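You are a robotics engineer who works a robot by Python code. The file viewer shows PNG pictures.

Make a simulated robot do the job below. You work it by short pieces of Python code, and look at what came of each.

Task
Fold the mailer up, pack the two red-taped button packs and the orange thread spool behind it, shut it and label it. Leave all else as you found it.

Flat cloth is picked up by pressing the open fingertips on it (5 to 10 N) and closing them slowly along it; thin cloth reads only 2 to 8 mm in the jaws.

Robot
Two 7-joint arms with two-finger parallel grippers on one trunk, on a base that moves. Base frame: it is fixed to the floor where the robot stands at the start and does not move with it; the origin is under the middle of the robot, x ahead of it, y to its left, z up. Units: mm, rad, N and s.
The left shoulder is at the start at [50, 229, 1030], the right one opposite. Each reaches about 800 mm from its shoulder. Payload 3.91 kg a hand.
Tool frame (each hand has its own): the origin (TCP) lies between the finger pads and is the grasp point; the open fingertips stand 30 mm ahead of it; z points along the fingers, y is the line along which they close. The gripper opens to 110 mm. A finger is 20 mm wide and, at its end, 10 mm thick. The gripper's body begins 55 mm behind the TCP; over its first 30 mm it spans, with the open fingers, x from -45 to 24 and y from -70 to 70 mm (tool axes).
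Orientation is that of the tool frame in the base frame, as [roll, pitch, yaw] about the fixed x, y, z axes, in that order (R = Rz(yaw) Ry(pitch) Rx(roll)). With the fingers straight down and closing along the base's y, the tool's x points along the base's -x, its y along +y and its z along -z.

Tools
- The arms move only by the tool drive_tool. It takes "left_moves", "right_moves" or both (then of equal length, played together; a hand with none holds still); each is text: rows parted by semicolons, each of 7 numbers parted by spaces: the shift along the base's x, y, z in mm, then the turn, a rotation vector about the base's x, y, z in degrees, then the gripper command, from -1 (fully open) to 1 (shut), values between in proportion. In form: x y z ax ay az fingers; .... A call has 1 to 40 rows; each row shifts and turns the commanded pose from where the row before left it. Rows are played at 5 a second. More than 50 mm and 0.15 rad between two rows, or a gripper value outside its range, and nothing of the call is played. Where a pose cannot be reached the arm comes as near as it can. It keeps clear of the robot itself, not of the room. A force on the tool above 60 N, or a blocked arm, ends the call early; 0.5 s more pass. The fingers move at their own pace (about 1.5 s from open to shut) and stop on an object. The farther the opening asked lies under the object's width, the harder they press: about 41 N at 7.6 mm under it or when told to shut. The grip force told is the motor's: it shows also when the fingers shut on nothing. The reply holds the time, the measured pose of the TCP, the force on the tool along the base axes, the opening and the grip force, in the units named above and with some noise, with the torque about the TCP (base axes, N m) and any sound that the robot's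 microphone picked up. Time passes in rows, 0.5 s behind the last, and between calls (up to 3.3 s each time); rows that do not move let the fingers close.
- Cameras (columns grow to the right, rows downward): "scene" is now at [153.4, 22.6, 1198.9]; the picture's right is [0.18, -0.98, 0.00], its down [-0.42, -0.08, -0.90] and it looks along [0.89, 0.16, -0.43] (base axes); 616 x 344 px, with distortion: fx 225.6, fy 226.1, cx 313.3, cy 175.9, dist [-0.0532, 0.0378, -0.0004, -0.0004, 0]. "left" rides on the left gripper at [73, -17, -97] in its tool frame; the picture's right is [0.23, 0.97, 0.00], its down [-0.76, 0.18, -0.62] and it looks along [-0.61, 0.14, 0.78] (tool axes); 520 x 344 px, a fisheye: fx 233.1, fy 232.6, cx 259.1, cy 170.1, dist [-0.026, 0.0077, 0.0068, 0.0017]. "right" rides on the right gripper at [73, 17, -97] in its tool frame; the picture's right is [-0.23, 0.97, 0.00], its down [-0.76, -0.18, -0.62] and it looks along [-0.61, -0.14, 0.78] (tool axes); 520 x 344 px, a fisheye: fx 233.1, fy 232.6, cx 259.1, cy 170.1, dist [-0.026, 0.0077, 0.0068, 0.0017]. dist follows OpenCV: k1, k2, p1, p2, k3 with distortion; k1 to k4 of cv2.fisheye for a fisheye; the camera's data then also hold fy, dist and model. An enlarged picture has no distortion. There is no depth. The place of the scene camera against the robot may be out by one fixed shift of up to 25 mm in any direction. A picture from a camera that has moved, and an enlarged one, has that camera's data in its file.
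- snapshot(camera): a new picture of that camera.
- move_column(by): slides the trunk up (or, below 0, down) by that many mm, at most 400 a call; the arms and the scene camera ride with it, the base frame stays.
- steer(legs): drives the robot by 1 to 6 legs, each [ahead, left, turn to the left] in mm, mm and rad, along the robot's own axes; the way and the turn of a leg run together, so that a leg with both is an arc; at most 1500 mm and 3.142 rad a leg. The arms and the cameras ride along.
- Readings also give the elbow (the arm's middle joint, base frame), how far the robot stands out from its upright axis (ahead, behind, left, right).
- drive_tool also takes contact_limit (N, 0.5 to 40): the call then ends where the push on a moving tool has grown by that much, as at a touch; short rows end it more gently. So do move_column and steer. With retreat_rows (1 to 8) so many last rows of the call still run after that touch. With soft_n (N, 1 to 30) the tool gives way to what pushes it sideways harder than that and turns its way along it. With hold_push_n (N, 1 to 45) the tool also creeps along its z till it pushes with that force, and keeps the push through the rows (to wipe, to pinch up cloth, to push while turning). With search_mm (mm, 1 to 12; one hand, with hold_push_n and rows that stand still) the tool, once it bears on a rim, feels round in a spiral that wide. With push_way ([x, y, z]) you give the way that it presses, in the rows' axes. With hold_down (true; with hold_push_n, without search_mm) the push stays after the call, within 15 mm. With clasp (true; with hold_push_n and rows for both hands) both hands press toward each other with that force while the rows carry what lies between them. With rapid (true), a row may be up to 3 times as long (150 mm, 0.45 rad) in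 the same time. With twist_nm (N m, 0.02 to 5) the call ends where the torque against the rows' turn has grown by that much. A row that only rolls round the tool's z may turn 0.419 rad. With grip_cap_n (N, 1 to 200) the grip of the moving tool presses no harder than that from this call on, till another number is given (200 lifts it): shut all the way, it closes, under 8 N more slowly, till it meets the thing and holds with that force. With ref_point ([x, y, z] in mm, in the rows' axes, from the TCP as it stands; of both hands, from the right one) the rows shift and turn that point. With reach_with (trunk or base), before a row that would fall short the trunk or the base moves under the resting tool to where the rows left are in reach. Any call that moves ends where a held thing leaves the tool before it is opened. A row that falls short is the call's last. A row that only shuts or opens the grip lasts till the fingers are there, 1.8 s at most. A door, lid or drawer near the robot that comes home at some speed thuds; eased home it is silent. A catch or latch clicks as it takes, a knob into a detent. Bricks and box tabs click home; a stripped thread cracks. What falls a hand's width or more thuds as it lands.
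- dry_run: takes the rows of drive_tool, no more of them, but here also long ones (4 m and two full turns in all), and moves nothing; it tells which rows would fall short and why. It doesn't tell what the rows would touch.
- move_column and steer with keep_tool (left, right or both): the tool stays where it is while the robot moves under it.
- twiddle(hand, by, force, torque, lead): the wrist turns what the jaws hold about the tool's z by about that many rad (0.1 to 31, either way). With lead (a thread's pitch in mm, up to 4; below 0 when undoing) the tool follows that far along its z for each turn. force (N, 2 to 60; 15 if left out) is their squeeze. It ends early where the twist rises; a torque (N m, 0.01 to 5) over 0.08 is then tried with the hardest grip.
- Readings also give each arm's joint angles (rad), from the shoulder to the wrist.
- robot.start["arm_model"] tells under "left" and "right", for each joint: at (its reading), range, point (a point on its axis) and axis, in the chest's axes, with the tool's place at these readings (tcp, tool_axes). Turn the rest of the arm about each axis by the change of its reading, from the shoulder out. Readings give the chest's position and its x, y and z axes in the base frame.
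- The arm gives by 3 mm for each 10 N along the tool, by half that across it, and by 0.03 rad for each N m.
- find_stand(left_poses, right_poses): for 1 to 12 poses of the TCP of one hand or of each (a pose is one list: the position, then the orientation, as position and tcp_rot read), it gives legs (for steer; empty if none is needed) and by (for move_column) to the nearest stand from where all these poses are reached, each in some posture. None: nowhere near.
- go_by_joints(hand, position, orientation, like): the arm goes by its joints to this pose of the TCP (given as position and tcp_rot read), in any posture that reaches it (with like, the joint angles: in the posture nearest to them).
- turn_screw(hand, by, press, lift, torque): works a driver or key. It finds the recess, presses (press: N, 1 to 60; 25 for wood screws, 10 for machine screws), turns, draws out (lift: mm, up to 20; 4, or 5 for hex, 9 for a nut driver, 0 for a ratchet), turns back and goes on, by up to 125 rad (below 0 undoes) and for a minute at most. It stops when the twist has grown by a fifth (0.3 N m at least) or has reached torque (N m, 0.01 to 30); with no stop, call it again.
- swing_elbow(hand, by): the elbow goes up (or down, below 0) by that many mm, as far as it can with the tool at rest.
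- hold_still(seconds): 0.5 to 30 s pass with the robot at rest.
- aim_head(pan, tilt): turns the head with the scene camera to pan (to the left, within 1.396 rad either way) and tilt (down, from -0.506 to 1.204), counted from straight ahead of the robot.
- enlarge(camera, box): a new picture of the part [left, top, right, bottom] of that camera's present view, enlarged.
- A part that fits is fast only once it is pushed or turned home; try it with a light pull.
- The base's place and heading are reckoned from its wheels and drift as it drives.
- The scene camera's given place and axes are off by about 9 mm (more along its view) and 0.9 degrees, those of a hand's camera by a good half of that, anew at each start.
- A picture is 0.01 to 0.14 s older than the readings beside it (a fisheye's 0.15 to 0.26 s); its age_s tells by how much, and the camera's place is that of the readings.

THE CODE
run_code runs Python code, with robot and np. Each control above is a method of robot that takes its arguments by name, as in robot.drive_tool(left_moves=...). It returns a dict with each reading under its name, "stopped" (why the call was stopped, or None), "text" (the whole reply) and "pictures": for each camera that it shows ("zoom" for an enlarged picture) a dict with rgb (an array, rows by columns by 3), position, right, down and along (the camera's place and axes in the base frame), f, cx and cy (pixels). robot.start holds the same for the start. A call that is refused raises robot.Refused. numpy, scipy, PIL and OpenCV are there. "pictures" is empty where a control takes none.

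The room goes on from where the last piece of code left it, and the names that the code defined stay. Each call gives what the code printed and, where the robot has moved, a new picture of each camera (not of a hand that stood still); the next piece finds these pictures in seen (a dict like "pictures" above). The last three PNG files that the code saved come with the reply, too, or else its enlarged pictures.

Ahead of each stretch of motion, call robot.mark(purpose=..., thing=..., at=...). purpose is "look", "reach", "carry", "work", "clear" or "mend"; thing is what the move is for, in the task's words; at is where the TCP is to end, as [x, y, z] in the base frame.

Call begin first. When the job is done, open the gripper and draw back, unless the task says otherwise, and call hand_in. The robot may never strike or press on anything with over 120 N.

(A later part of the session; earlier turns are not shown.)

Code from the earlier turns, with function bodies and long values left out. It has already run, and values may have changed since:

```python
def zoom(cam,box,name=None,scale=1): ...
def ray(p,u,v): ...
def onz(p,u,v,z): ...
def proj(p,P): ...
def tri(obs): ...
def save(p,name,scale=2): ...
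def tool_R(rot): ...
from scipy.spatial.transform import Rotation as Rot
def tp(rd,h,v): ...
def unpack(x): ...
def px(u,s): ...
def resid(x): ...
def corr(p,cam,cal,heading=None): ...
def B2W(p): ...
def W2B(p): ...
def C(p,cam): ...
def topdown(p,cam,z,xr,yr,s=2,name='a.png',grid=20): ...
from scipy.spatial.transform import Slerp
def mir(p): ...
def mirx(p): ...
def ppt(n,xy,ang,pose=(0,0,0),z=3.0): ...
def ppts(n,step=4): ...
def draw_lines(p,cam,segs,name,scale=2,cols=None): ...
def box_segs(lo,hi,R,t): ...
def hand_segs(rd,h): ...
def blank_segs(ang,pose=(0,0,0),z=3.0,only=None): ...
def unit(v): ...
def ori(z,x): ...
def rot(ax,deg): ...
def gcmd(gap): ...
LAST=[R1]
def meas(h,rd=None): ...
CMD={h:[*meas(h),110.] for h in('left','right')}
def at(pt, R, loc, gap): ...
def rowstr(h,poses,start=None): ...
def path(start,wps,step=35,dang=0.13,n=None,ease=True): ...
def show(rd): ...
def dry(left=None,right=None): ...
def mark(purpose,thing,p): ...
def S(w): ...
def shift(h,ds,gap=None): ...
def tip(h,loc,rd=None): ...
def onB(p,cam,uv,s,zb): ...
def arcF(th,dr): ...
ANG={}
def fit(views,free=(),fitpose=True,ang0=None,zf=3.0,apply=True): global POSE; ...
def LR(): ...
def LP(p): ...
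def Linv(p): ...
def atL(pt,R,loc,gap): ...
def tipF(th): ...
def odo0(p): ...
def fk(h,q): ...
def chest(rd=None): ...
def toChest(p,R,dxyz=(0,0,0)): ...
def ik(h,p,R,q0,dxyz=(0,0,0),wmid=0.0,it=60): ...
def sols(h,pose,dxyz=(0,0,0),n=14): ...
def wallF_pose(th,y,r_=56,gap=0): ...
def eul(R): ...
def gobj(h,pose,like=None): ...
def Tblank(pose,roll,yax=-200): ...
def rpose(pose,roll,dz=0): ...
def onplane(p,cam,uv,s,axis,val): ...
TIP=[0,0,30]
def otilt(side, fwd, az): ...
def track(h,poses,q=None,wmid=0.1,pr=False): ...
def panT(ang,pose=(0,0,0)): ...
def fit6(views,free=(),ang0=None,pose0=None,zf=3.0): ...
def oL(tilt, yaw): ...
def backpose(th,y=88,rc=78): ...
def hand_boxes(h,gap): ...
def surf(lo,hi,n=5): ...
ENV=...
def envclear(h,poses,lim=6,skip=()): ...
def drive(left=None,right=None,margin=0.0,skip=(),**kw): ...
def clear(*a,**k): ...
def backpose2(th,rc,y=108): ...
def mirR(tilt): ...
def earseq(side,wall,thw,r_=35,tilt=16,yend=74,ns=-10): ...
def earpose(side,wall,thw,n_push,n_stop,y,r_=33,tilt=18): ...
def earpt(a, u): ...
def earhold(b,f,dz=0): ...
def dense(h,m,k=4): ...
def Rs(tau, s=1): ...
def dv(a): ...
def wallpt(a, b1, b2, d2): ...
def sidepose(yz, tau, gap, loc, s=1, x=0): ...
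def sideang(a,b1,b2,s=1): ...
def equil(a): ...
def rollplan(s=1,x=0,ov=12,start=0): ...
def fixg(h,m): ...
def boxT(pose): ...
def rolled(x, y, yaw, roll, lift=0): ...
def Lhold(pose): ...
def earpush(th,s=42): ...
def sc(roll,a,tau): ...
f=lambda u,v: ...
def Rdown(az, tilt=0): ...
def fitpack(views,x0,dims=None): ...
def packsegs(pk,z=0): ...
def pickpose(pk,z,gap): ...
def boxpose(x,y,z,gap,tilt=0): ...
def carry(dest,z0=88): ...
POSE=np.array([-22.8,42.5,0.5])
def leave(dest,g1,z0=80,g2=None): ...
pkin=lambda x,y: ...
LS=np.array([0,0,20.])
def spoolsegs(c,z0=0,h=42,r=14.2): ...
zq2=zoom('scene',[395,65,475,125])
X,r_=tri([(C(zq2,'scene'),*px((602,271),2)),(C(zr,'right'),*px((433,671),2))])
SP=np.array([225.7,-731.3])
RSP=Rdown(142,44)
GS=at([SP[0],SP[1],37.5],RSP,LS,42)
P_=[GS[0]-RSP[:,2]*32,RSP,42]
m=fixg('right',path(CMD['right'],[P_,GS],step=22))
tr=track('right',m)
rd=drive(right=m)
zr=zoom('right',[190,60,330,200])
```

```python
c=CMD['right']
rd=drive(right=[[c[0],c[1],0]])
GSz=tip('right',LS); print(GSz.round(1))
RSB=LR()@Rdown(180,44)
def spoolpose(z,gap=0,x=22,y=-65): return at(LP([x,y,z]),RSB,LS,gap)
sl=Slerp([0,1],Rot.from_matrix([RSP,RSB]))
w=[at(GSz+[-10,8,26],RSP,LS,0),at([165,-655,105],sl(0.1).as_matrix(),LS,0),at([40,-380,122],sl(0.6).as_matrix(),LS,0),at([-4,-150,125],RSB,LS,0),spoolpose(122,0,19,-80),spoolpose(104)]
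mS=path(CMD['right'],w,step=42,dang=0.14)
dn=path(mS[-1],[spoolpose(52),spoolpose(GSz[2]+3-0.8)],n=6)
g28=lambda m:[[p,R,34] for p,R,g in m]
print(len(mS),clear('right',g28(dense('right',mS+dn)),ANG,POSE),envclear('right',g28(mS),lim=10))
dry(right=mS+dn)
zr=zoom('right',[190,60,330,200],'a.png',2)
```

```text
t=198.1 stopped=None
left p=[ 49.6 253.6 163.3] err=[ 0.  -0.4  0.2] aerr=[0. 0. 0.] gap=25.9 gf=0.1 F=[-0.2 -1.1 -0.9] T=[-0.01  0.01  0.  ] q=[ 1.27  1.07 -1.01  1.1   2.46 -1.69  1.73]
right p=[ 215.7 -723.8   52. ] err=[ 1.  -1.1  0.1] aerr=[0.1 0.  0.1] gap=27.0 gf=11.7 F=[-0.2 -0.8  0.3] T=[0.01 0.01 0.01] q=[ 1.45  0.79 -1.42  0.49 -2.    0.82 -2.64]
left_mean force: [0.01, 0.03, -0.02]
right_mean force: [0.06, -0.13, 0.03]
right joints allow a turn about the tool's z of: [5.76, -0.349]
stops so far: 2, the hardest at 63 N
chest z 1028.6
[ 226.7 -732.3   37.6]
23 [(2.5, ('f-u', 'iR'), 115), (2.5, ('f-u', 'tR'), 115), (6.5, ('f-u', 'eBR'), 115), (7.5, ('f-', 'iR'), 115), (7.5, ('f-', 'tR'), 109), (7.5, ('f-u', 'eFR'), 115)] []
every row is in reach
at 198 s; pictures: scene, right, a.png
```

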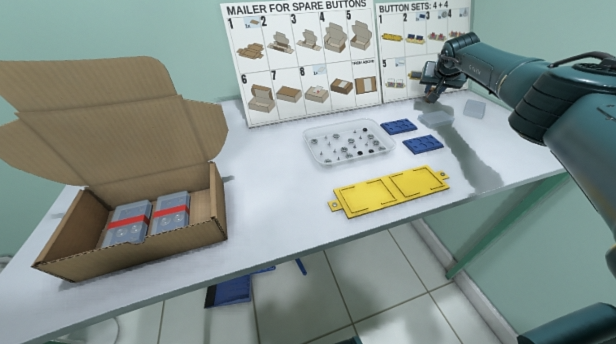

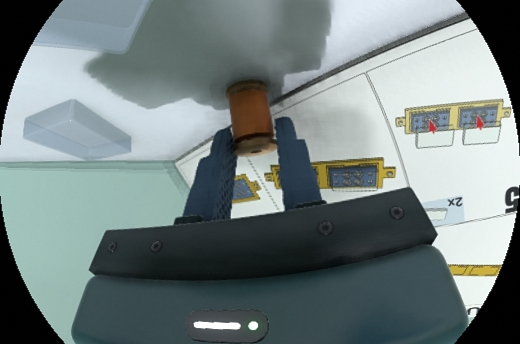

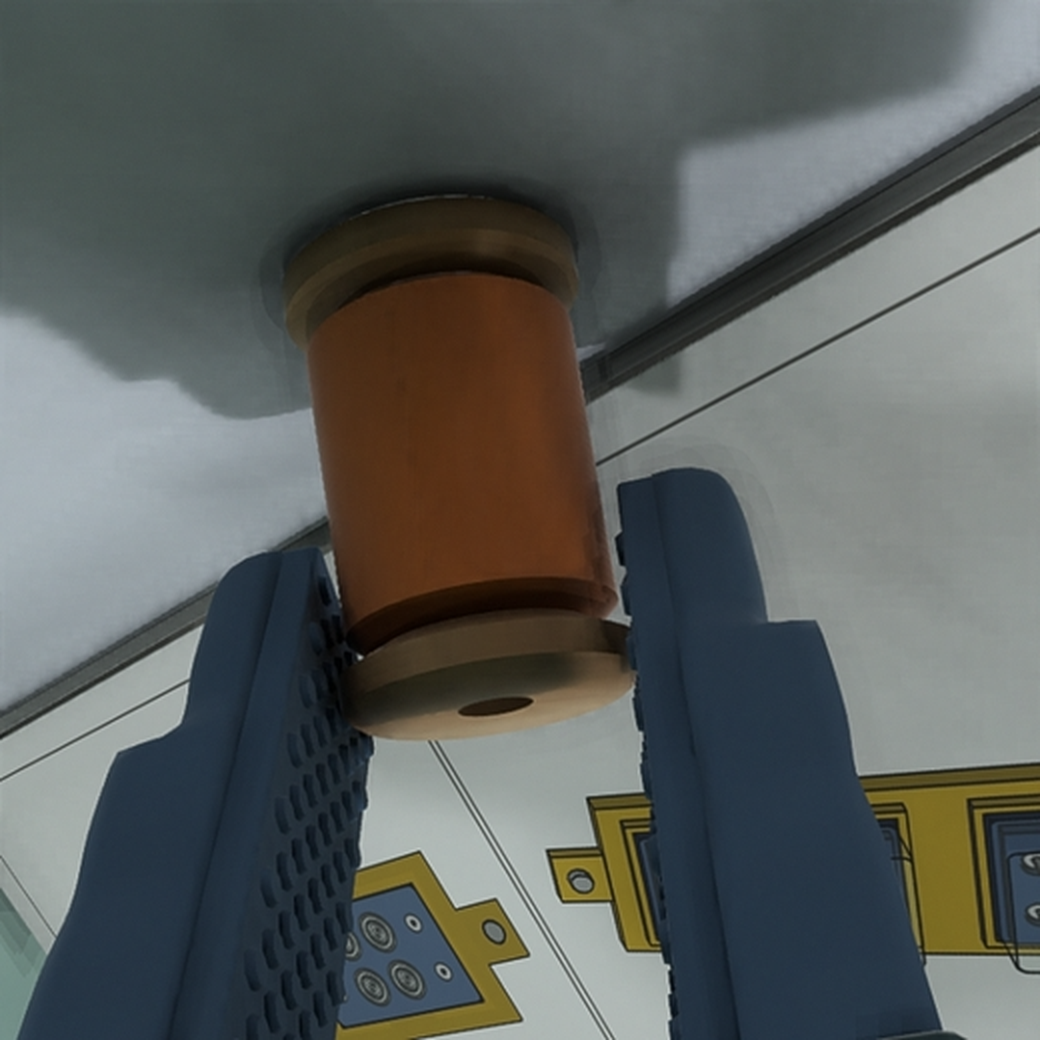

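```python
w[-2]=spoolpose(122,0,19,-78); w[-1]=spoolpose(100,0,22,-63)
mS=path(CMD['right'],w,step=42,dang=0.14)
mark('carry','orange thread spool',spoolpose(40,0,22,-63)[0])
rd=drive(right=mS)
zr=zoom('right',[140,0,400,230])
draw_lines(zr,'right',packsegs(pkin(10,-18.6),3)+blank_segs(ANG,POSE,only=['tL','tR','F'])+spoolsegs(LP([22,-63,0]),3,0.1,13.5),'a.png',2)
print(Linv(tip('right',LS)))
```

```text
t=203.1 stopped=None
left p=[ 49.6 253.8 163.4] err=[ 0.  -0.2  0.3] aerr=[0. 0. 0.] gap=25.9 gf=0.0 F=[-0.1 -0.9 -0.2] T=[0.04 0.   0.  ] q=[ 1.27  1.08 -1.02  1.1   2.46 -1.68  1.72]
right p=[-14.  -20.6 116. ] err=[ 0.1 -0.2  1.6] aerr=[-0.  -0.1  0. ] gap=27.0 gf=12.4 F=[ 0.   1.  -0.4] T=[ 0.02 -0.01  0.05] q=[ 1.69  0.03 -1.6   1.85 -2.21  1.7  -1.36]
right joints allow a turn about the tool's z of: [4.712, -1.92]
stops so far: 2, the hardest at 63 N
chest z 1029.6
[ 22.14578601 -63.21268444 101.62787361]
at 203 s; pictures: scene, right, a.png
```

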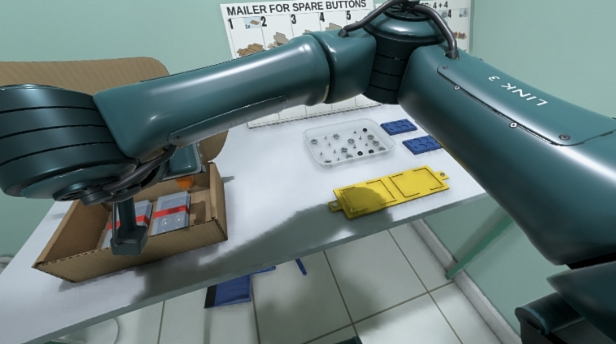

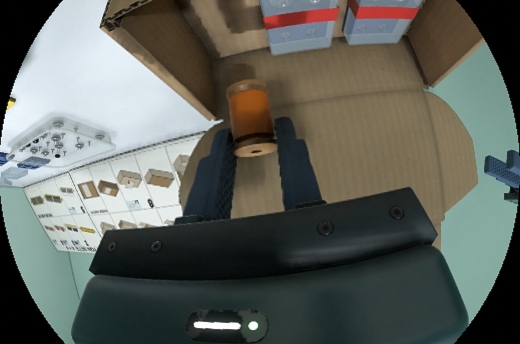

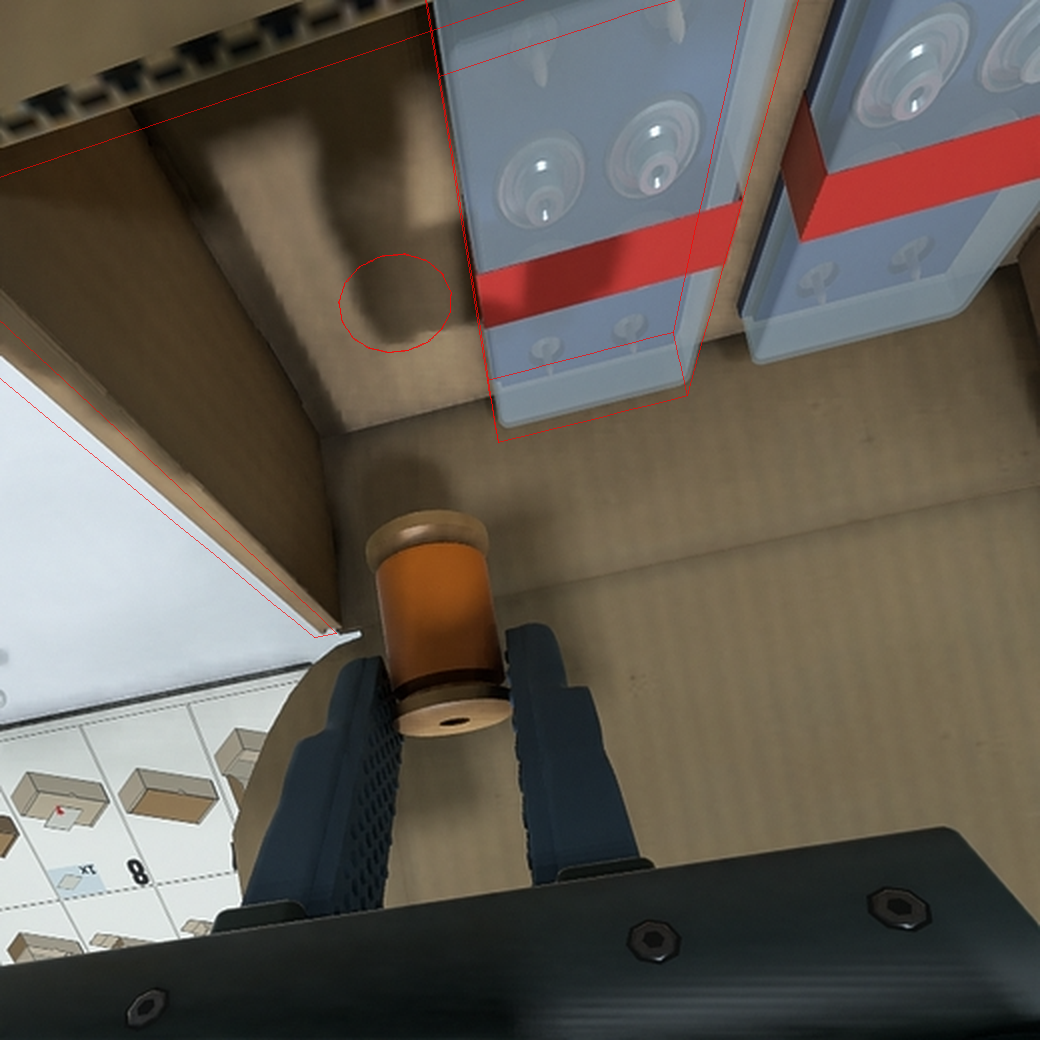

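```python
m=path(CMD['right'],[spoolpose(52,0,22,-62),spoolpose(39.2,0,22,-62)],n=6)
rd=drive(right=m)
print(Linv(tip('right',LS)))
zr=zoom('right',[140,0,400,230],'a.png',2)
```

```text
t=204.6 stopped=None
left p=[ 49.5 253.7 163.4] err=[-0.1 -0.3  0.3] aerr=[0. 0. 0.] gap=25.9 gf=0.1 F=[-0.3  1.   1.1] T=[-0.01 -0.03  0.01] q=[ 1.27  1.08 -1.02  1.1   2.46 -1.68  1.72]
right p=[-14.5 -19.3  54.9] err=[-0.3  0.2  1.3] aerr=[ 0.1 -0.2  0.1] gap=27.0 gf=12.1 F=[ 0.3 -0.4  1.6] T=[-0.01 -0.03  0.  ] q=[ 1.6   0.02 -1.72  1.84 -2.33  1.63 -1.29]
right joints allow a turn about the tool's z of: [4.712, -2.094]
stops so far: 2, the hardest at 63 N
chest z 1029.6
[ 21.73132936 -61.76664586  40.56970888]
at 205 s; pictures: scene, right, a.png
```

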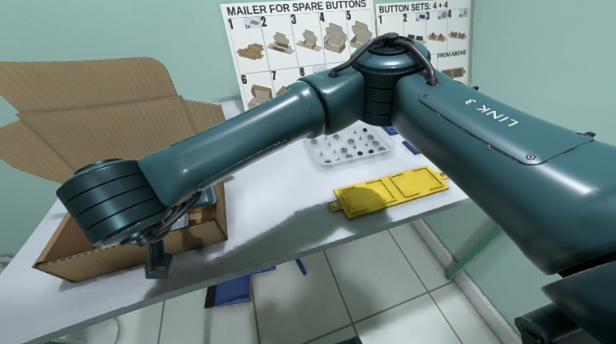

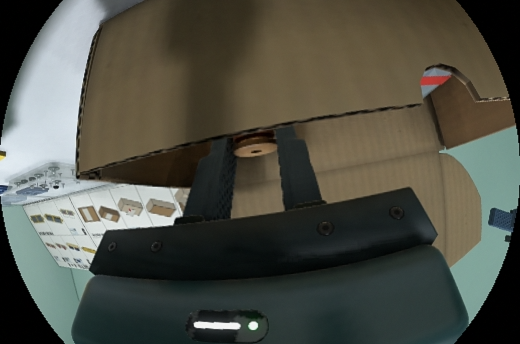

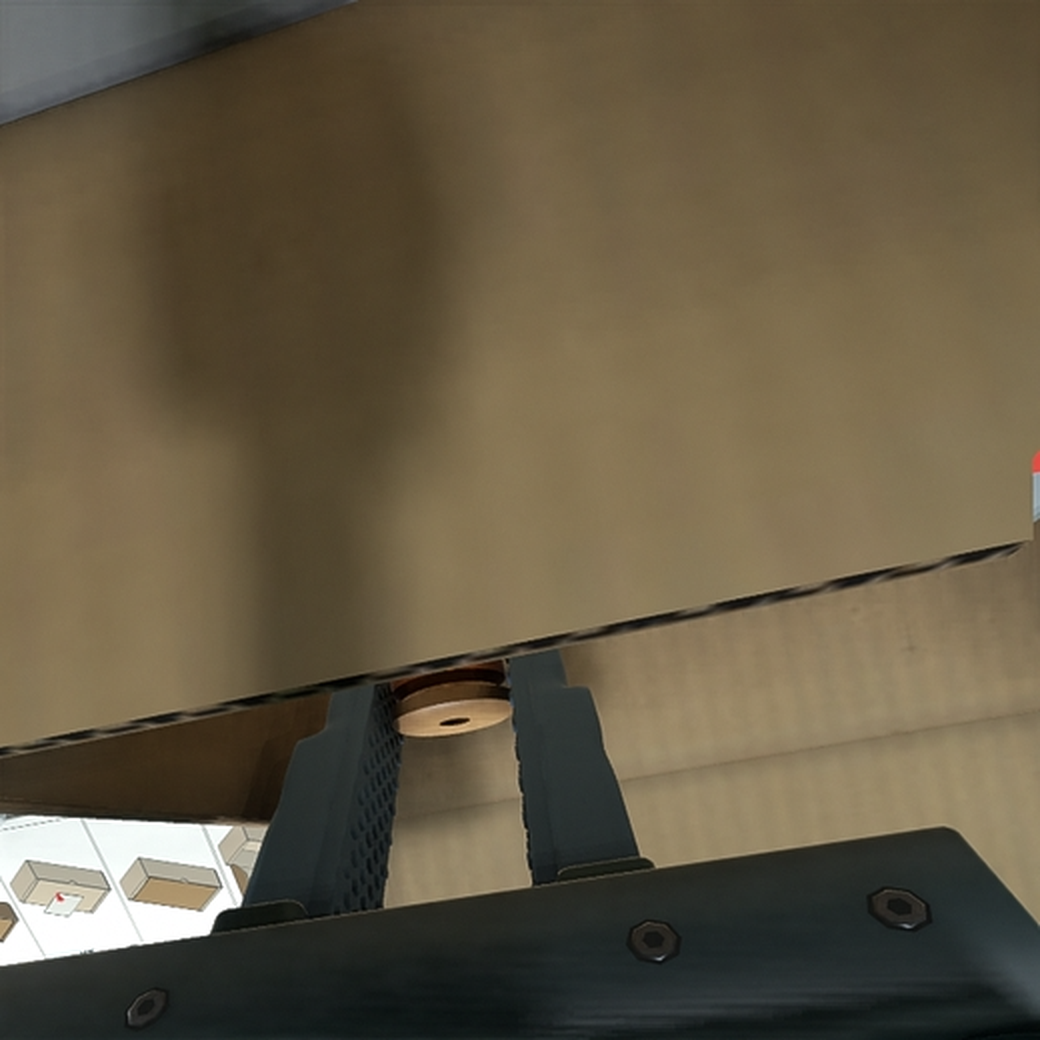

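```python
POSE=np.array([-23.0,43.0,0.5]); ANG.update({'B':86.0,'lid':-1.3,'tuck':0,'dL':0,'dR':0})
def panpose(n,xy,z,zdir,xdir,loc,gap,A=None,po=None):
    # tool point loc at blank point (xy,z) of panel n; tool axes given in the flat blank's axes
    R,t=panT(ANG if A is None else A,POSE if po is None else po)[n]
    return at(R@np.array([xy[0],xy[1],z])+t,R@ori(zdir,xdir),loc,gap)
def sidedir(s,pitch,yaw=0):  # points inward; pitch: wrist toward the lid's far edge; yaw: wrist toward the outer face
    p,y=np.radians([pitch,yaw]); return np.array([-np.sin(p),-s*np.cos(p)*np.cos(y),np.cos(p)*np.sin(y)])
def wang(**k): A=dict(ANG); A.update(k); return A
def flappinch(s,phi,gap,back=0):
    k='dL' if s>0 else 'dR'
    P=panpose(k,(128.5+79,s*129),1.5,sidedir(s,25),[1,0,0],TIP,gap,wang(**{k:phi})); P[0]=P[0]-P[1][:,2]*back; return P
def tuckpinch(psi,gap,back=0):
    P=panpose('tuck',(257+27,66),1.5,sidedir(1,14),[1,0,0],TIP,gap,wang(tuck=psi)); P[0]=P[0]-P[1][:,2]*back; return P
c=CMD['right']; t0=c[0]+c[1]@TIP
FR=flappinch(-1,0,24,42); sl=Slerp([0,1],Rot.from_matrix([c[1],FR[1]]))
op=[[c[0],c[1],33]]
w=[at(t0+[-12,0,24],c[1],TIP,33),at(t0+[-24,-3,56],sl(0.04).as_matrix(),TIP,33),at([-15,-85,122],sl(0.4).as_matrix(),TIP,28),at([22,-138,152],sl(0.82).as_matrix(),TIP,24),FR]
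mR=path(op[0],w,step=35,dang=0.14)
TL=tuckpinch(0,26,48)
mL=path(CMD['left'],[at(LP([76,165,205]),TL[1],TIP,26),TL],n=len(mR))
print(len(mR),clear('right',dense('right',op+mR),ANG,POSE),clear('left',dense('left',mL),ANG,POSE),envclear('right',mR))
qR=track('right',mR)[-1][0]; qL=track('left',mL)[-1][0]; print(qR.round(2),qL.round(2))
ts=[tuckpinch(p,3) for p in range(0,121,12)]
for p,P in zip(range(0,121,12),ts): print(p,[c[:2] for c in clear('left',[P],wang(tuck=p),POSE) if c[1][1]!='tuck'],end='; ')
tr=track('left',ts,q=qL); print([(round(t[1]),round(float(t[3]),2)) for t in tr],tr[-1][0].round(2))
for h,s,q in(('left',1,qL),('right',-1,qR)):
    fs=[flappinch(s,p,3) for p in range(0,66,8)]
    tr=track(h,fs,q=q); print(h,[(round(t[1]),round(float(t[3]),2)) for t in tr],tr[-1][0].round(2),tr[-1][2].round(),(fs[-1][0]-235*fs[-1][1][:,2]).round())
dry(left=[CMD['left']]+mL,right=op+mR);
```

```text
22 [(5.4, ('f-u', 'iR'), 8), (5.4, ('f-u', 'tR'), 8)] [] []
[ 1.42  0.71 -1.27  1.52 -0.79  1.03 -0.92] [ 1.11  0.84 -0.49  1.17  2.3  -1.7   2.15]
0 []; 12 []; 24 []; 36 []; 48 []; 60 []; 72 []; 84 []; 96 []; 108 [(7.8, ('rail', 'dL'))]; 120 [(1.8, ('rail', 'dL')), (6.5, ('conn', 'dL'))]; [(0, 0.43), (0, 0.48), (0, 0.53), (0, 0.57), (0, 0.6), (0, 0.63), (0, 0.64), (0, 0.63), (0, 0.62), (0, 0.6), (0, 0.57)] [ 0.47  0.49  0.18  1.67  2.03 -1.44  0.2 ]
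left [(0, 0.28), (0, 0.46), (0, 0.64), (0, 0.69), (0, 0.56), (0, 0.38), (0, 0.11), (86, 0.0), (178, 0.0)] [ 0.33  1.36 -0.14  2.31  1.19 -0.86  3.  ] [ 91. 531. -58.] [-180.  258.  277.]
right [(0, 1.0), (0, 0.84), (0, 0.7), (0, 0.58), (0, 0.48), (0, 0.4), (0, 0.34), (0, 0.32), (0, 0.32)] [ 1.61  0.48 -1.52  2.19 -2.52  1.3   1.41] [ 333. -355.   12.] [-177. -175.  277.]
every row is in reach
at 205 s; pictures: scene
```

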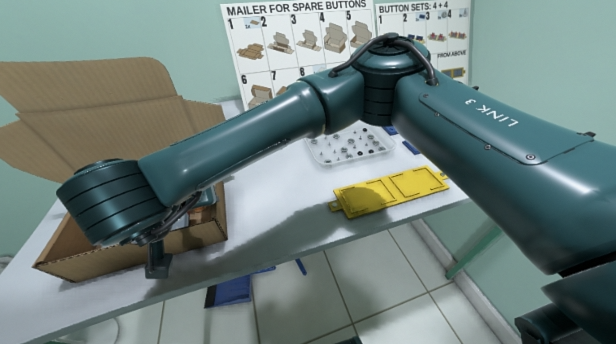

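```python
def flappinch(s,phi,gap,back=0,pitch=25,u=79):
    k='dL' if s>0 else 'dR'
    P=panpose(k,(128.5+u,s*129),1.5,sidedir(s,pitch),[1,0,0],TIP,gap,wang(**{k:phi})); P[0]=P[0]-P[1][:,2]*back; return P
for pitch in(0,10,25,40):
    fs=[flappinch(1,p,3,0,pitch) for p in range(0,66,8)]
    tr=track('left',fs,q=qL,wmid=0.5); print(pitch,[(round(t[1]),round(float(t[3]),2)) for t in tr],tr[-1][0].round(2),tr[-1][2].round())
    seq=[tuckpinch(0,26),tuckpinch(55,26),tuckpinch(108,26),tuckpinch(55,26),flappinch(1,0,26,40,pitch)]+fs
    print(robot.dry_run(left_moves=rowstr('left',seq))['text'])
```

```text
0 [(0, 0.29), (0, 0.43), (0, 0.58), (0, 0.73), (0, 0.67), (0, 0.52), (0, 0.39), (0, 0.19), (0, 0.15)] [ 0.16  0.07  0.48  2.36  0.98 -1.31  2.68] [ 118.  259. -302.]
every row is in reach
10 [(0, 0.3), (0, 0.45), (0, 0.6), (0, 0.75), (0, 0.64), (0, 0.52), (0, 0.38), (14, 0.0), (0, 0.15)] [ 0.3   0.11  0.46  2.37  0.87 -1.57  2.8 ] [ 158.  272. -288.]
every row is in reach
25 [(0, 0.3), (0, 0.47), (0, 0.63), (0, 0.68), (0, 0.55), (0, 0.39), (0, 0.11), (87, 0.0), (190, 0.0)] [ 0.42  1.43 -0.26  2.31  1.19 -0.79  3.  ] [ 87. 535. -37.]
every row is in reach
40 [(0, 0.29), (0, 0.45), (0, 0.59), (0, 0.57), (0, 0.4), (0, 0.19), (15, 0.0), (94, 0.0), (173, 0.0)] [ 1.37  1.36 -1.1   2.19  1.43 -1.08  3.  ] [131. 529.  -7.]
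left hand would fall short: row 13, 14 (row 13: joint 7 at its end (1 is at the shoulder); short by 9.0 mm and 0.157 rad; another posture of the arm reaches the last pose; with reach_with the robot looks for a place from which the rows are in reach)
at 205 s; pictures: scene
```

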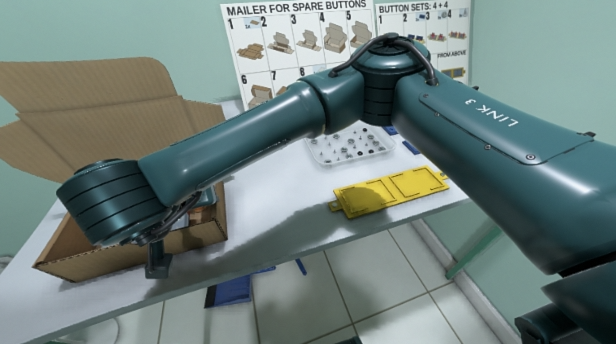

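```python
def flappinch(s,phi,gap,back=0,pitch=12,u=80):
    k='dL' if s>0 else 'dR'
    P=panpose(k,(128.5+u,s*129),1.5,sidedir(s,pitch),[1,0,0],TIP,gap,wang(**{k:phi})); P[0]=P[0]-P[1][:,2]*back; return P
FR=flappinch(-1,0,24,36); sl=Slerp([0,1],Rot.from_matrix([c[1],FR[1]]))
w=[at(t0+[-12,0,24],c[1],TIP,33),at(t0+[-24,-3,56],sl(0.04).as_matrix(),TIP,33),at([-15,-85,122],sl(0.4).as_matrix(),TIP,28),at([22,-136,148],sl(0.82).as_matrix(),TIP,24),FR]
mR=fixg('right',op+path(op[0],w,step=35,dang=0.145))[1:]
TL=tuckpinch(0,26,40)
k0=8
mL=[CMD['left']]*k0+path(CMD['left'],[at(LP([77,165,200]),TL[1],TIP,26),TL],n=len(mR)-k0)
cr=clear('right',dense('right',op+mR),ANG,POSE); cl=clear('left',dense('left',mL),ANG,POSE); print(cr,cl)
assert min([x[0] for x in cr+cl]+[9])>4
mark('clear','orange thread spool',w[1][0])
rd=drive(right=op,quiet=True); assert rd['right_finger_gap']>31
mark('reach','lid flap and tuck of the mailer',FR[0])
rd=drive(left=mL,right=mR,grip_cap_n=200)
mark('look','lid of the mailer',FR[0])
rd=robot.aim_head(pan=0.33,tilt=0.62); LAST[0]=rd
zs=zoom('scene',[150,60,470,270],'a.png',2)
```

```text
[(5.4, ('f-u', 'iR'), 8), (5.4, ('f-u', 'tR'), 8)] []
t=210.1 stopped=None
left p=[ 63.8 176.6 234.5] err=[ 1.7 -1.  -1. ] aerr=[-0.1 -0.2 -0.1] gap=25.9 gf=0.1 F=[-0.2  0.7  0.4] T=[0.01 0.01 0.  ] q=[ 1.34  0.99 -0.99  1.2   2.61 -1.54  1.98]
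right p=[  58.1 -151.4  158.4] err=[ 0.4 -1.5  1.2] aerr=[-0.1 -0.   0.1] gap=24.0 gf=0.0 F=[0.  0.6 0.4] T=[-0.03  0.01  0.01] q=[ 0.96  0.58 -0.71  1.55 -1.04  1.13 -0.89]
left joints allow a turn about the tool's z of: [5.236, -1.047]
right joints allow a turn about the tool's z of: [5.061, -2.094]
stops so far: 2, the hardest at 63 N
chest z 1027.4
at 211 s; pictures: scene, right, left, a.png
```

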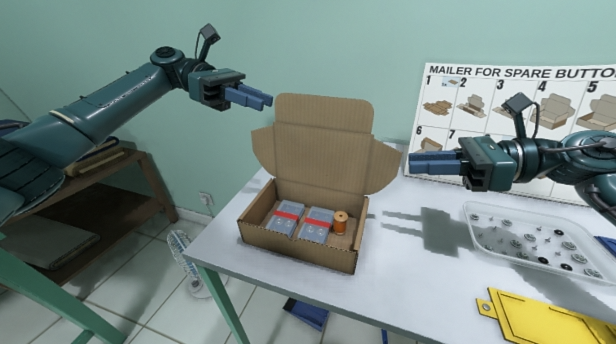

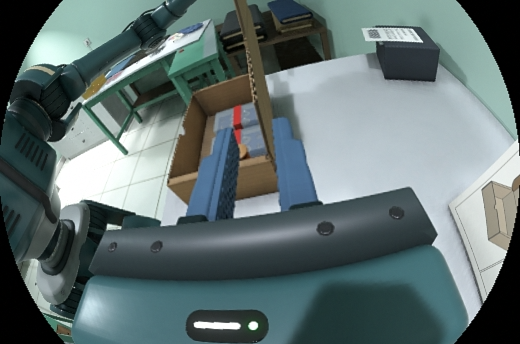

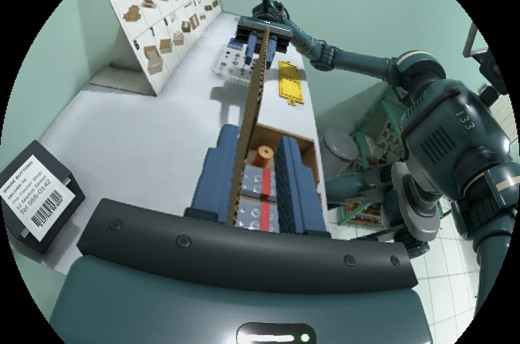

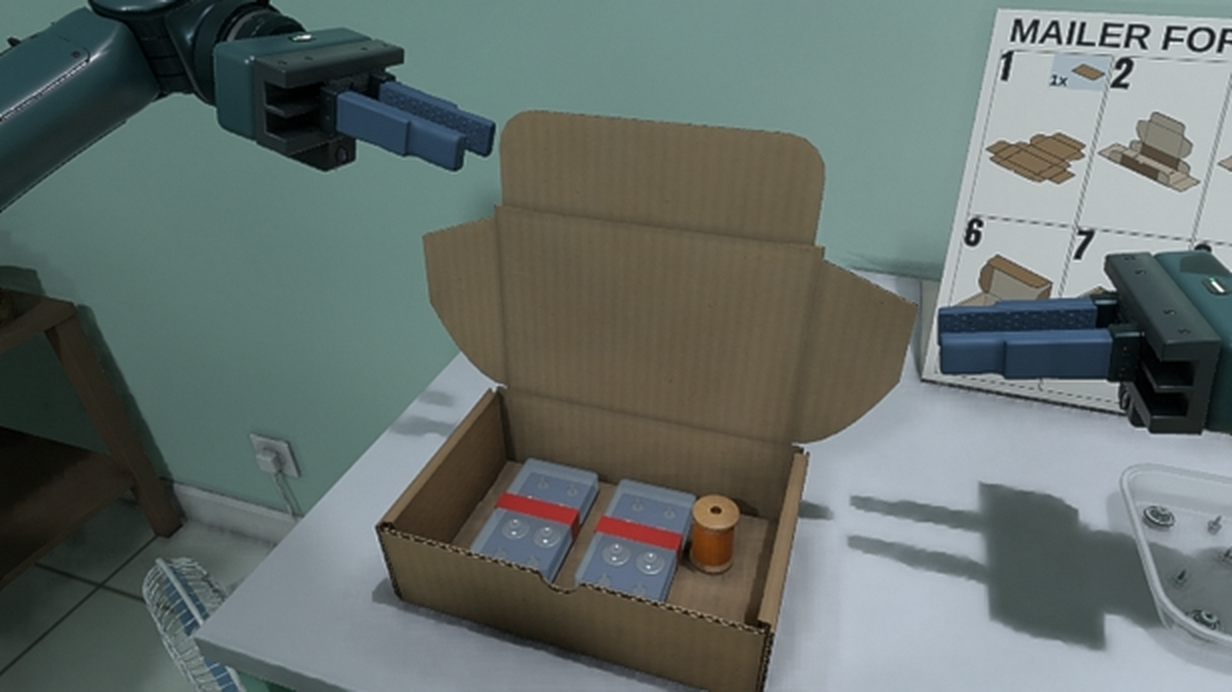

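```python
zs=zoom('scene',[225,80,435,285])
zr=zoom('right',[160,0,360,210])
zl=zoom('left',[170,10,360,240])
segs=blank_segs(ANG,POSE,only=['tL','tR','F','B','lid','dL','dR','tuck'])
draw_lines(zs,'scene',segs+hand_segs(LAST[0],'left')[:24]+hand_segs(LAST[0],'right')[:24],'a.png',2)
draw_lines(zr,'right',segs,'b.png',2)
draw_lines(zl,'left',segs,'c.png',2)
```

```text
at 211 s; pictures: a.png, b.png, c.png
```

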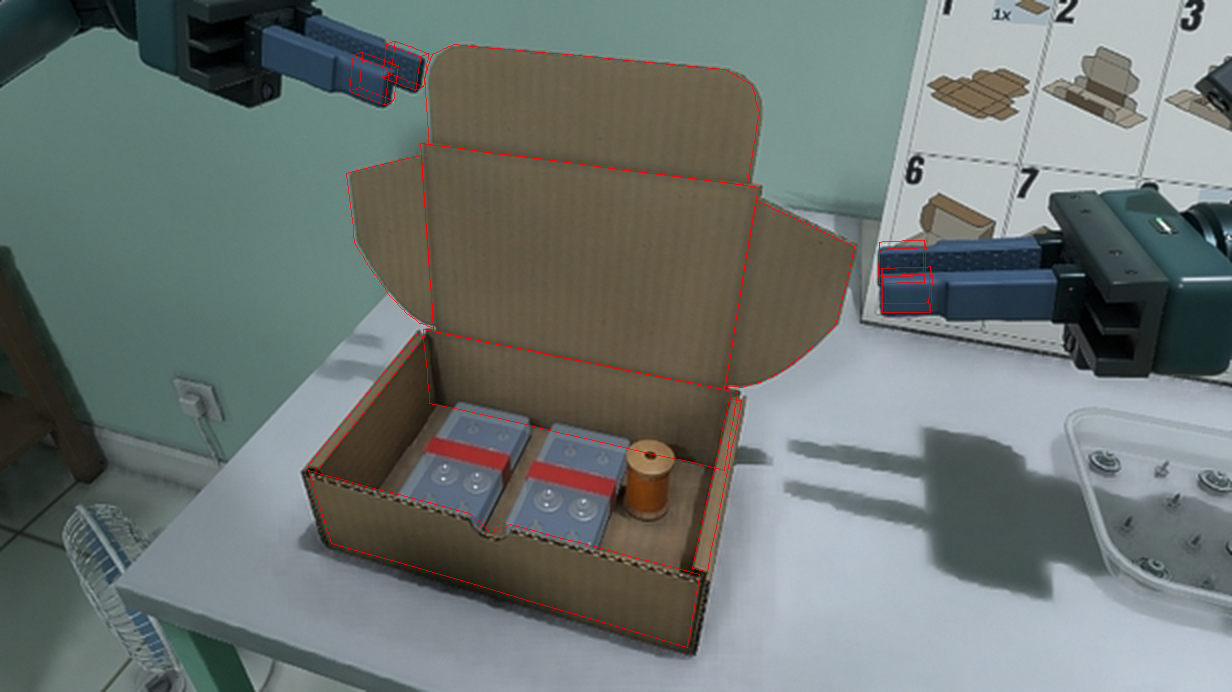

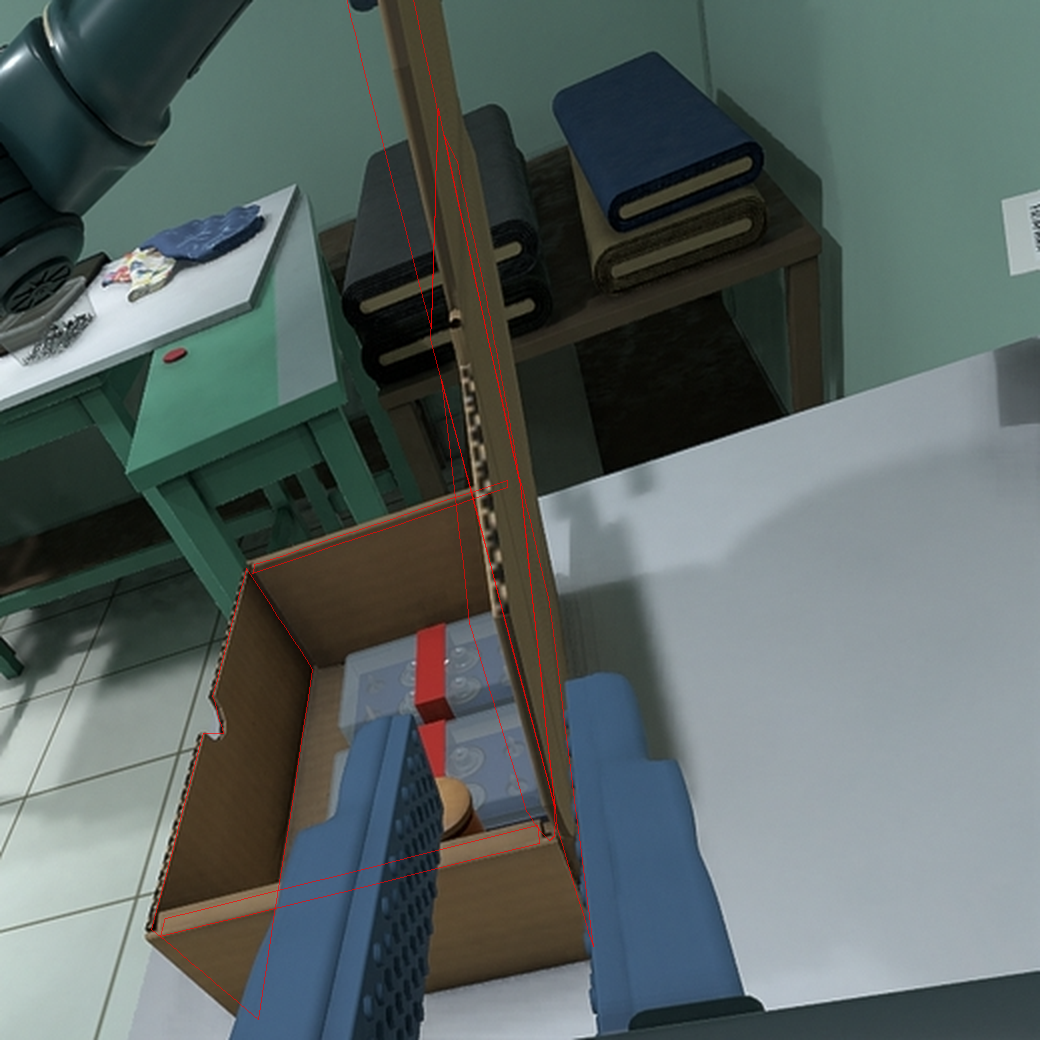

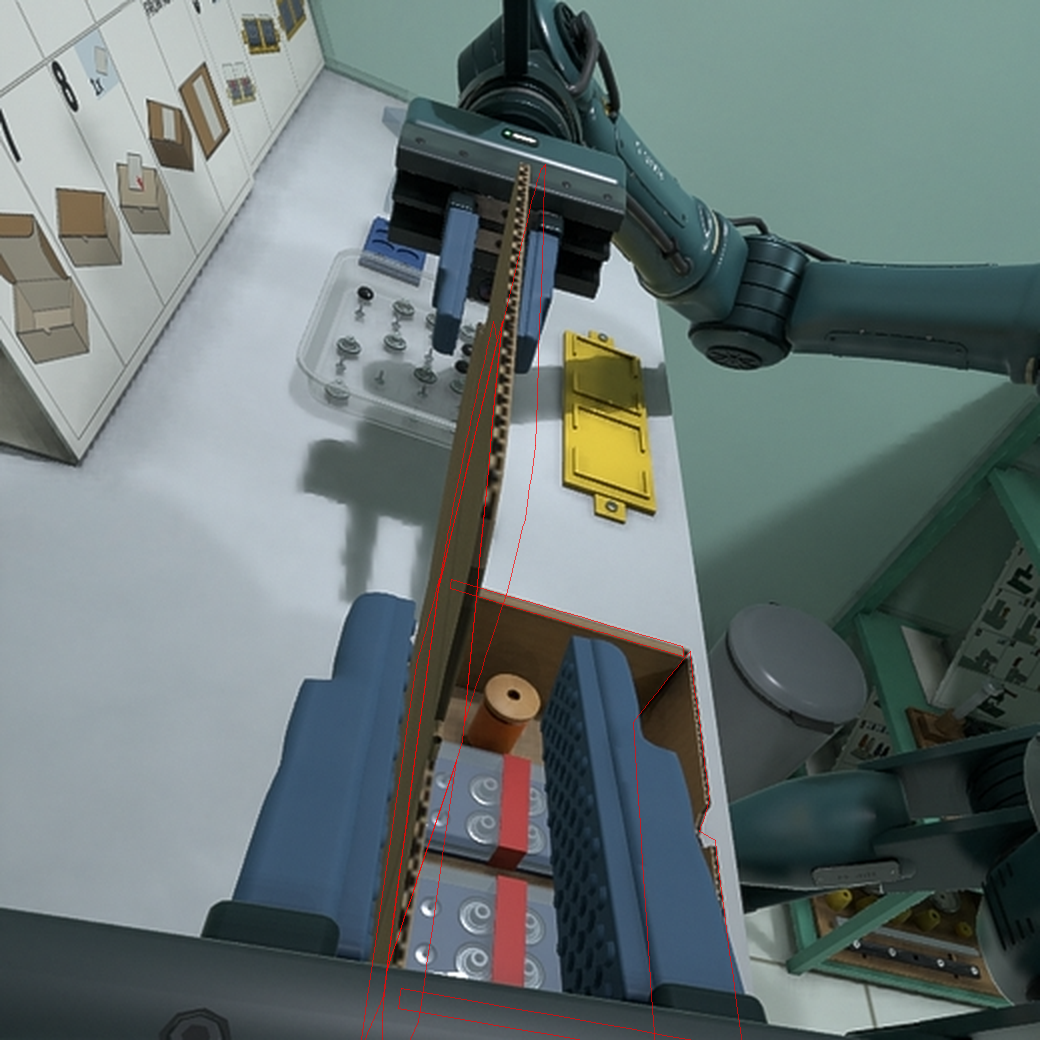

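```python
VS=(zs,'scene',2,{'dL2':(350,174),'dR2':(855,246),'lidL':(423,143),'lidR':(761,187),('oL',-67.4,171,0):(303,471),('oR',-67.4,-171,0):(711,571),('oR',-66,-108,0):(696,655),('oL',-66,108,0):(326,548),('oL',67.4,171,0):(419,331),('oR',67.4,-171,0):(745,396)})
VR=(zr,'right',2,{('dR',232,-150,1.5):(501,612),('lid',257,-97,1.5):(454,318),('F',-128.5,-105,1.5):(152,928),('oR',-67.4,-171,0):(146,936),('oL',-67.4,171,0):(248,562),('F',-128.5,-11,1.5):(203,736),('F',-128.5,11,1.5):(214,697),('base',-64.5,99.5,3):(314,668)})
VL=(zl,'left',2,{('tuck',314,-72,1.5):(524,166),('tuck',314,72,1.5):(492,492),('oR',-67.4,-171,0):(690,649),('F',-128.5,-11,1.5):(708,806),('F',-128.5,11,1.5):(712,846)})
fit([VS],free=('F','B','lid'),apply=False); fit([VR],free=('F','B'),apply=False); fit([VL],free=('B',),apply=False)
a_,p_=fit([VS,VR,VL],free=('F','B','lid'))
```

```text
pose [-23.08  41.89   0.77] {'F': 88.3, 'B': 77.8, 'lid': 9.9} res {'dL2': 0.6, 'dR2': 0.7, 'lidL': 0.7, 'lidR': 0.6, "('oL', -67.4, 171, 0)": 0.8, "('oR', -67.4, -171, 0)": 3.6, "('oR', -66, -108, 0)": 2.0, "('oL', -66, 108, 0)": 2.1, "('oL', 67.4, 171, 0)": 1.8, "('oR', 67.4, -171, 0)": 1.2}
pose [-21.57  44.14   0.52] {'F': 87.9, 'B': 85.3} res {"('dR', 232, -150, 1.5)": 0.4, "('lid', 257, -97, 1.5)": 2.2, "('F', -128.5, -105, 1.5)": 0.4, "('oR', -67.4, -171, 0)": 1.2, "('oL', -67.4, 171, 0)": 0.5, "('F', -128.5, -11, 1.5)": 1.7, "('F', -128.5, 11, 1.5)": 0.9, "('base', -64.5, 99.5, 3)": 2.0}
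pose [-21.06  49.52   1.7 ] {'B': 85.3} res {"('tuck', 314, -72, 1.5)": 1.7, "('tuck', 314, 72, 1.5)": 5.4, "('oR', -67.4, -171, 0)": 2.6, "('F', -128.5, -11, 1.5)": 1.2, "('F', -128.5, 11, 1.5)": 2.6}
pose [-22.4   43.56   0.56] {'F': 89.2, 'B': 87.2, 'lid': -4.3} res {'dL2': 2.1, 'dR2': 0.9, 'lidL': 0.9, 'lidR': 2.1, "('oL', -67.4, 171, 0)": 0.7, "('oR', -67.4, -171, 0)": 1.9, "('oR', -66, -108, 0)": 2.2, "('oL', -66, 108, 0)": 3.8, "('oL', 67.4, 171, 0)": 3.0, "('oR', 67.4, -171, 0)": 1.3, "('dR', 232, -150, 1.5)": 1.4, "('lid', 257, -97, 1.5)": 2.5, "('F', -128.5, -105, 1.5)": 0.2, "('F', -128.5, -11, 1.5)": 2.7, "('F', -128.5, 11, 1.5)": 2.3, "('base', -64.5, 99.5, 3)": 2.9, "('tuck', 314, -72, 1.5)": 2.0, "('tuck', 314, 72, 1.5)": 9.7}
at 211 s; pictures: none, as the robot has not moved
```

```python
POSE=np.array([-22.0,43.3,0.55]); ANG.update({'F':88.2,'B':85.3,'lid':-1.3})
mL=path(CMD['left'],[tuckpinch(0,26,22),tuckpinch(0,26)],n=4); mR=path(CMD['right'],[flappinch(-1,0,24,20),flappinch(-1,0,24)],n=4)
print(clear('left',dense('left',mL),ANG,POSE),clear('right',dense('right',mR),ANG,POSE))
mark('reach','tuck and right flap of the mailer lid',mL[-1][0])
drive(left=mL,right=mR,quiet=True)
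rd=drive(left=[tuckpinch(0,0)],right=[flappinch(-1,0,0)])
zs=zoom('scene',[225,80,435,285])
draw_lines(zs,'scene',blank_segs(ANG,POSE,only=['tL','tR','F','B','lid','dL','dR','tuck']),'a.png',2)
```

```text
[] []
t=213.5 stopped=None
left p=[ 65.9 138.5 226.4] err=[ 0.7 -0.7  0.7] aerr=[ 0.2 -0.2 -0.1] gap=2.1 gf=40.7 F=[-0.5  0.5  0.1] T=[0.02 0.04 0.01] q=[ 1.31  0.96 -1.    1.28  2.58 -1.44  2.02]
right p=[  59.2 -115.5  151.7] err=[-0.4 -1.2  2.1] aerr=[ 0.   0.1 -0.1] gap=1.9 gf=41.4 F=[ 0.7  0.9 -0.1] T=[ 0.02 -0.07  0.01] q=[ 0.98  0.5  -0.76  1.52 -1.08  1.08 -0.86]
left_mean force: [-0.17, -0.25, 0.4]
right_mean force: [-0.23, -0.09, 0.25]
left joints allow a turn about the tool's z of: [5.236, -1.047]
right joints allow a turn about the tool's z of: [5.061, -2.094]
stops so far: 2, the hardest at 63 N
chest z 1027.4
at 214 s; pictures: scene, right, left, a.png
```

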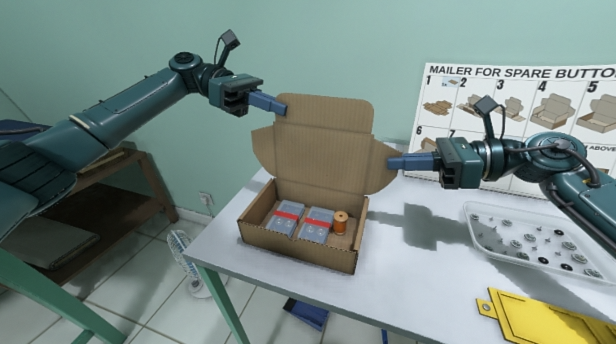

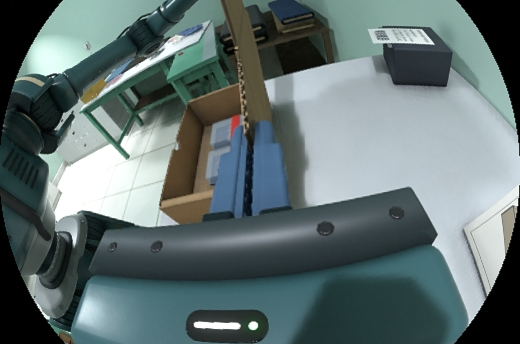

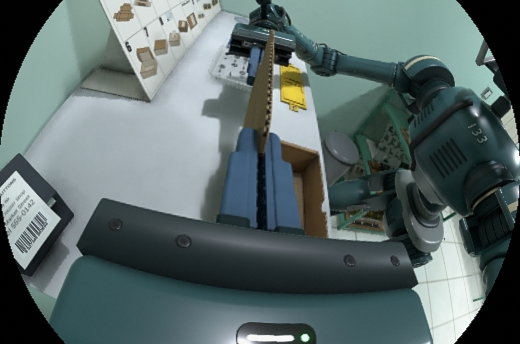

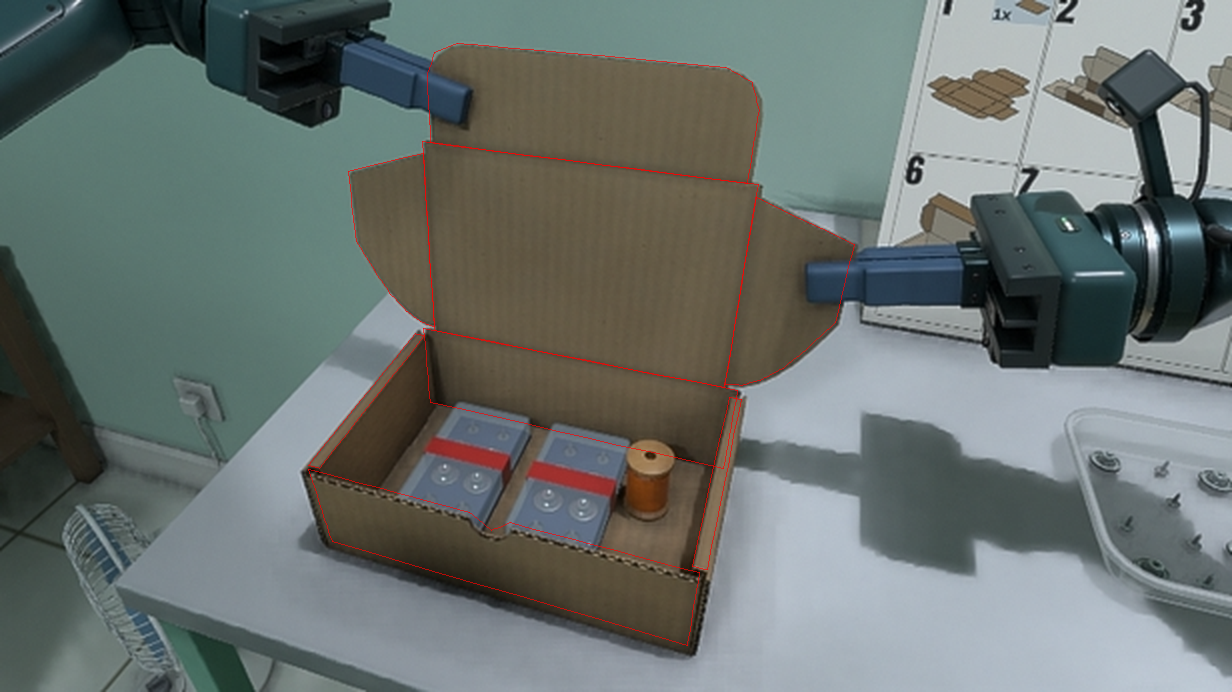

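```python
def ease(a,b,n):
    u=np.arange(1,n+1)/n; k=min(0.3,1.2/n); v=1/(1-k)
    u=np.where(u<k,v*u*u/(2*k),np.where(u>1-k,1-v*(1-u)**2/(2*k),v*(u-k/2))); return a+(b-a)*u
m=[tuckpinch(p,0) for p in ease(0,56,9)]
mark('work','tuck of the mailer lid (crease)',tuckpinch(106,0)[0])
rd=drive(left=m)
zs=zoom('scene',[225,80,435,285])
draw_lines(zs,'scene',blank_segs(wang(tuck=56),POSE,only=['tL','tR','F','B','lid','dL','dR','tuck']),'a.png',2)
```

```text
t=215.6 stopped=None
left p=[ 35.2 139.  213.8] err=[-0.2  0.   0.2] aerr=[-0.2  0.1  0.4] gap=1.6 gf=40.7 F=[2.5 0.8 3.4] T=[0.11 0.07 0.03] q=[ 0.96  1.14 -0.72  1.64  2.57 -1.1   1.1 ]
right p=[  58.9 -115.7  151.9] err=[-0.7 -1.5  2.3] aerr=[-0.  -0.4  0.1] gap=2.0 gf=40.9 F=[ 0.2 -1.   0.1] T=[ 0.01 -0.32 -0.03] q=[ 0.97  0.5  -0.76  1.52 -1.09  1.08 -0.88]
left joints allow a turn about the tool's z of: [4.538, -2.094]
stops so far: 2, the hardest at 63 N
chest z 1031.0
at 216 s; pictures: scene, left, a.png
```

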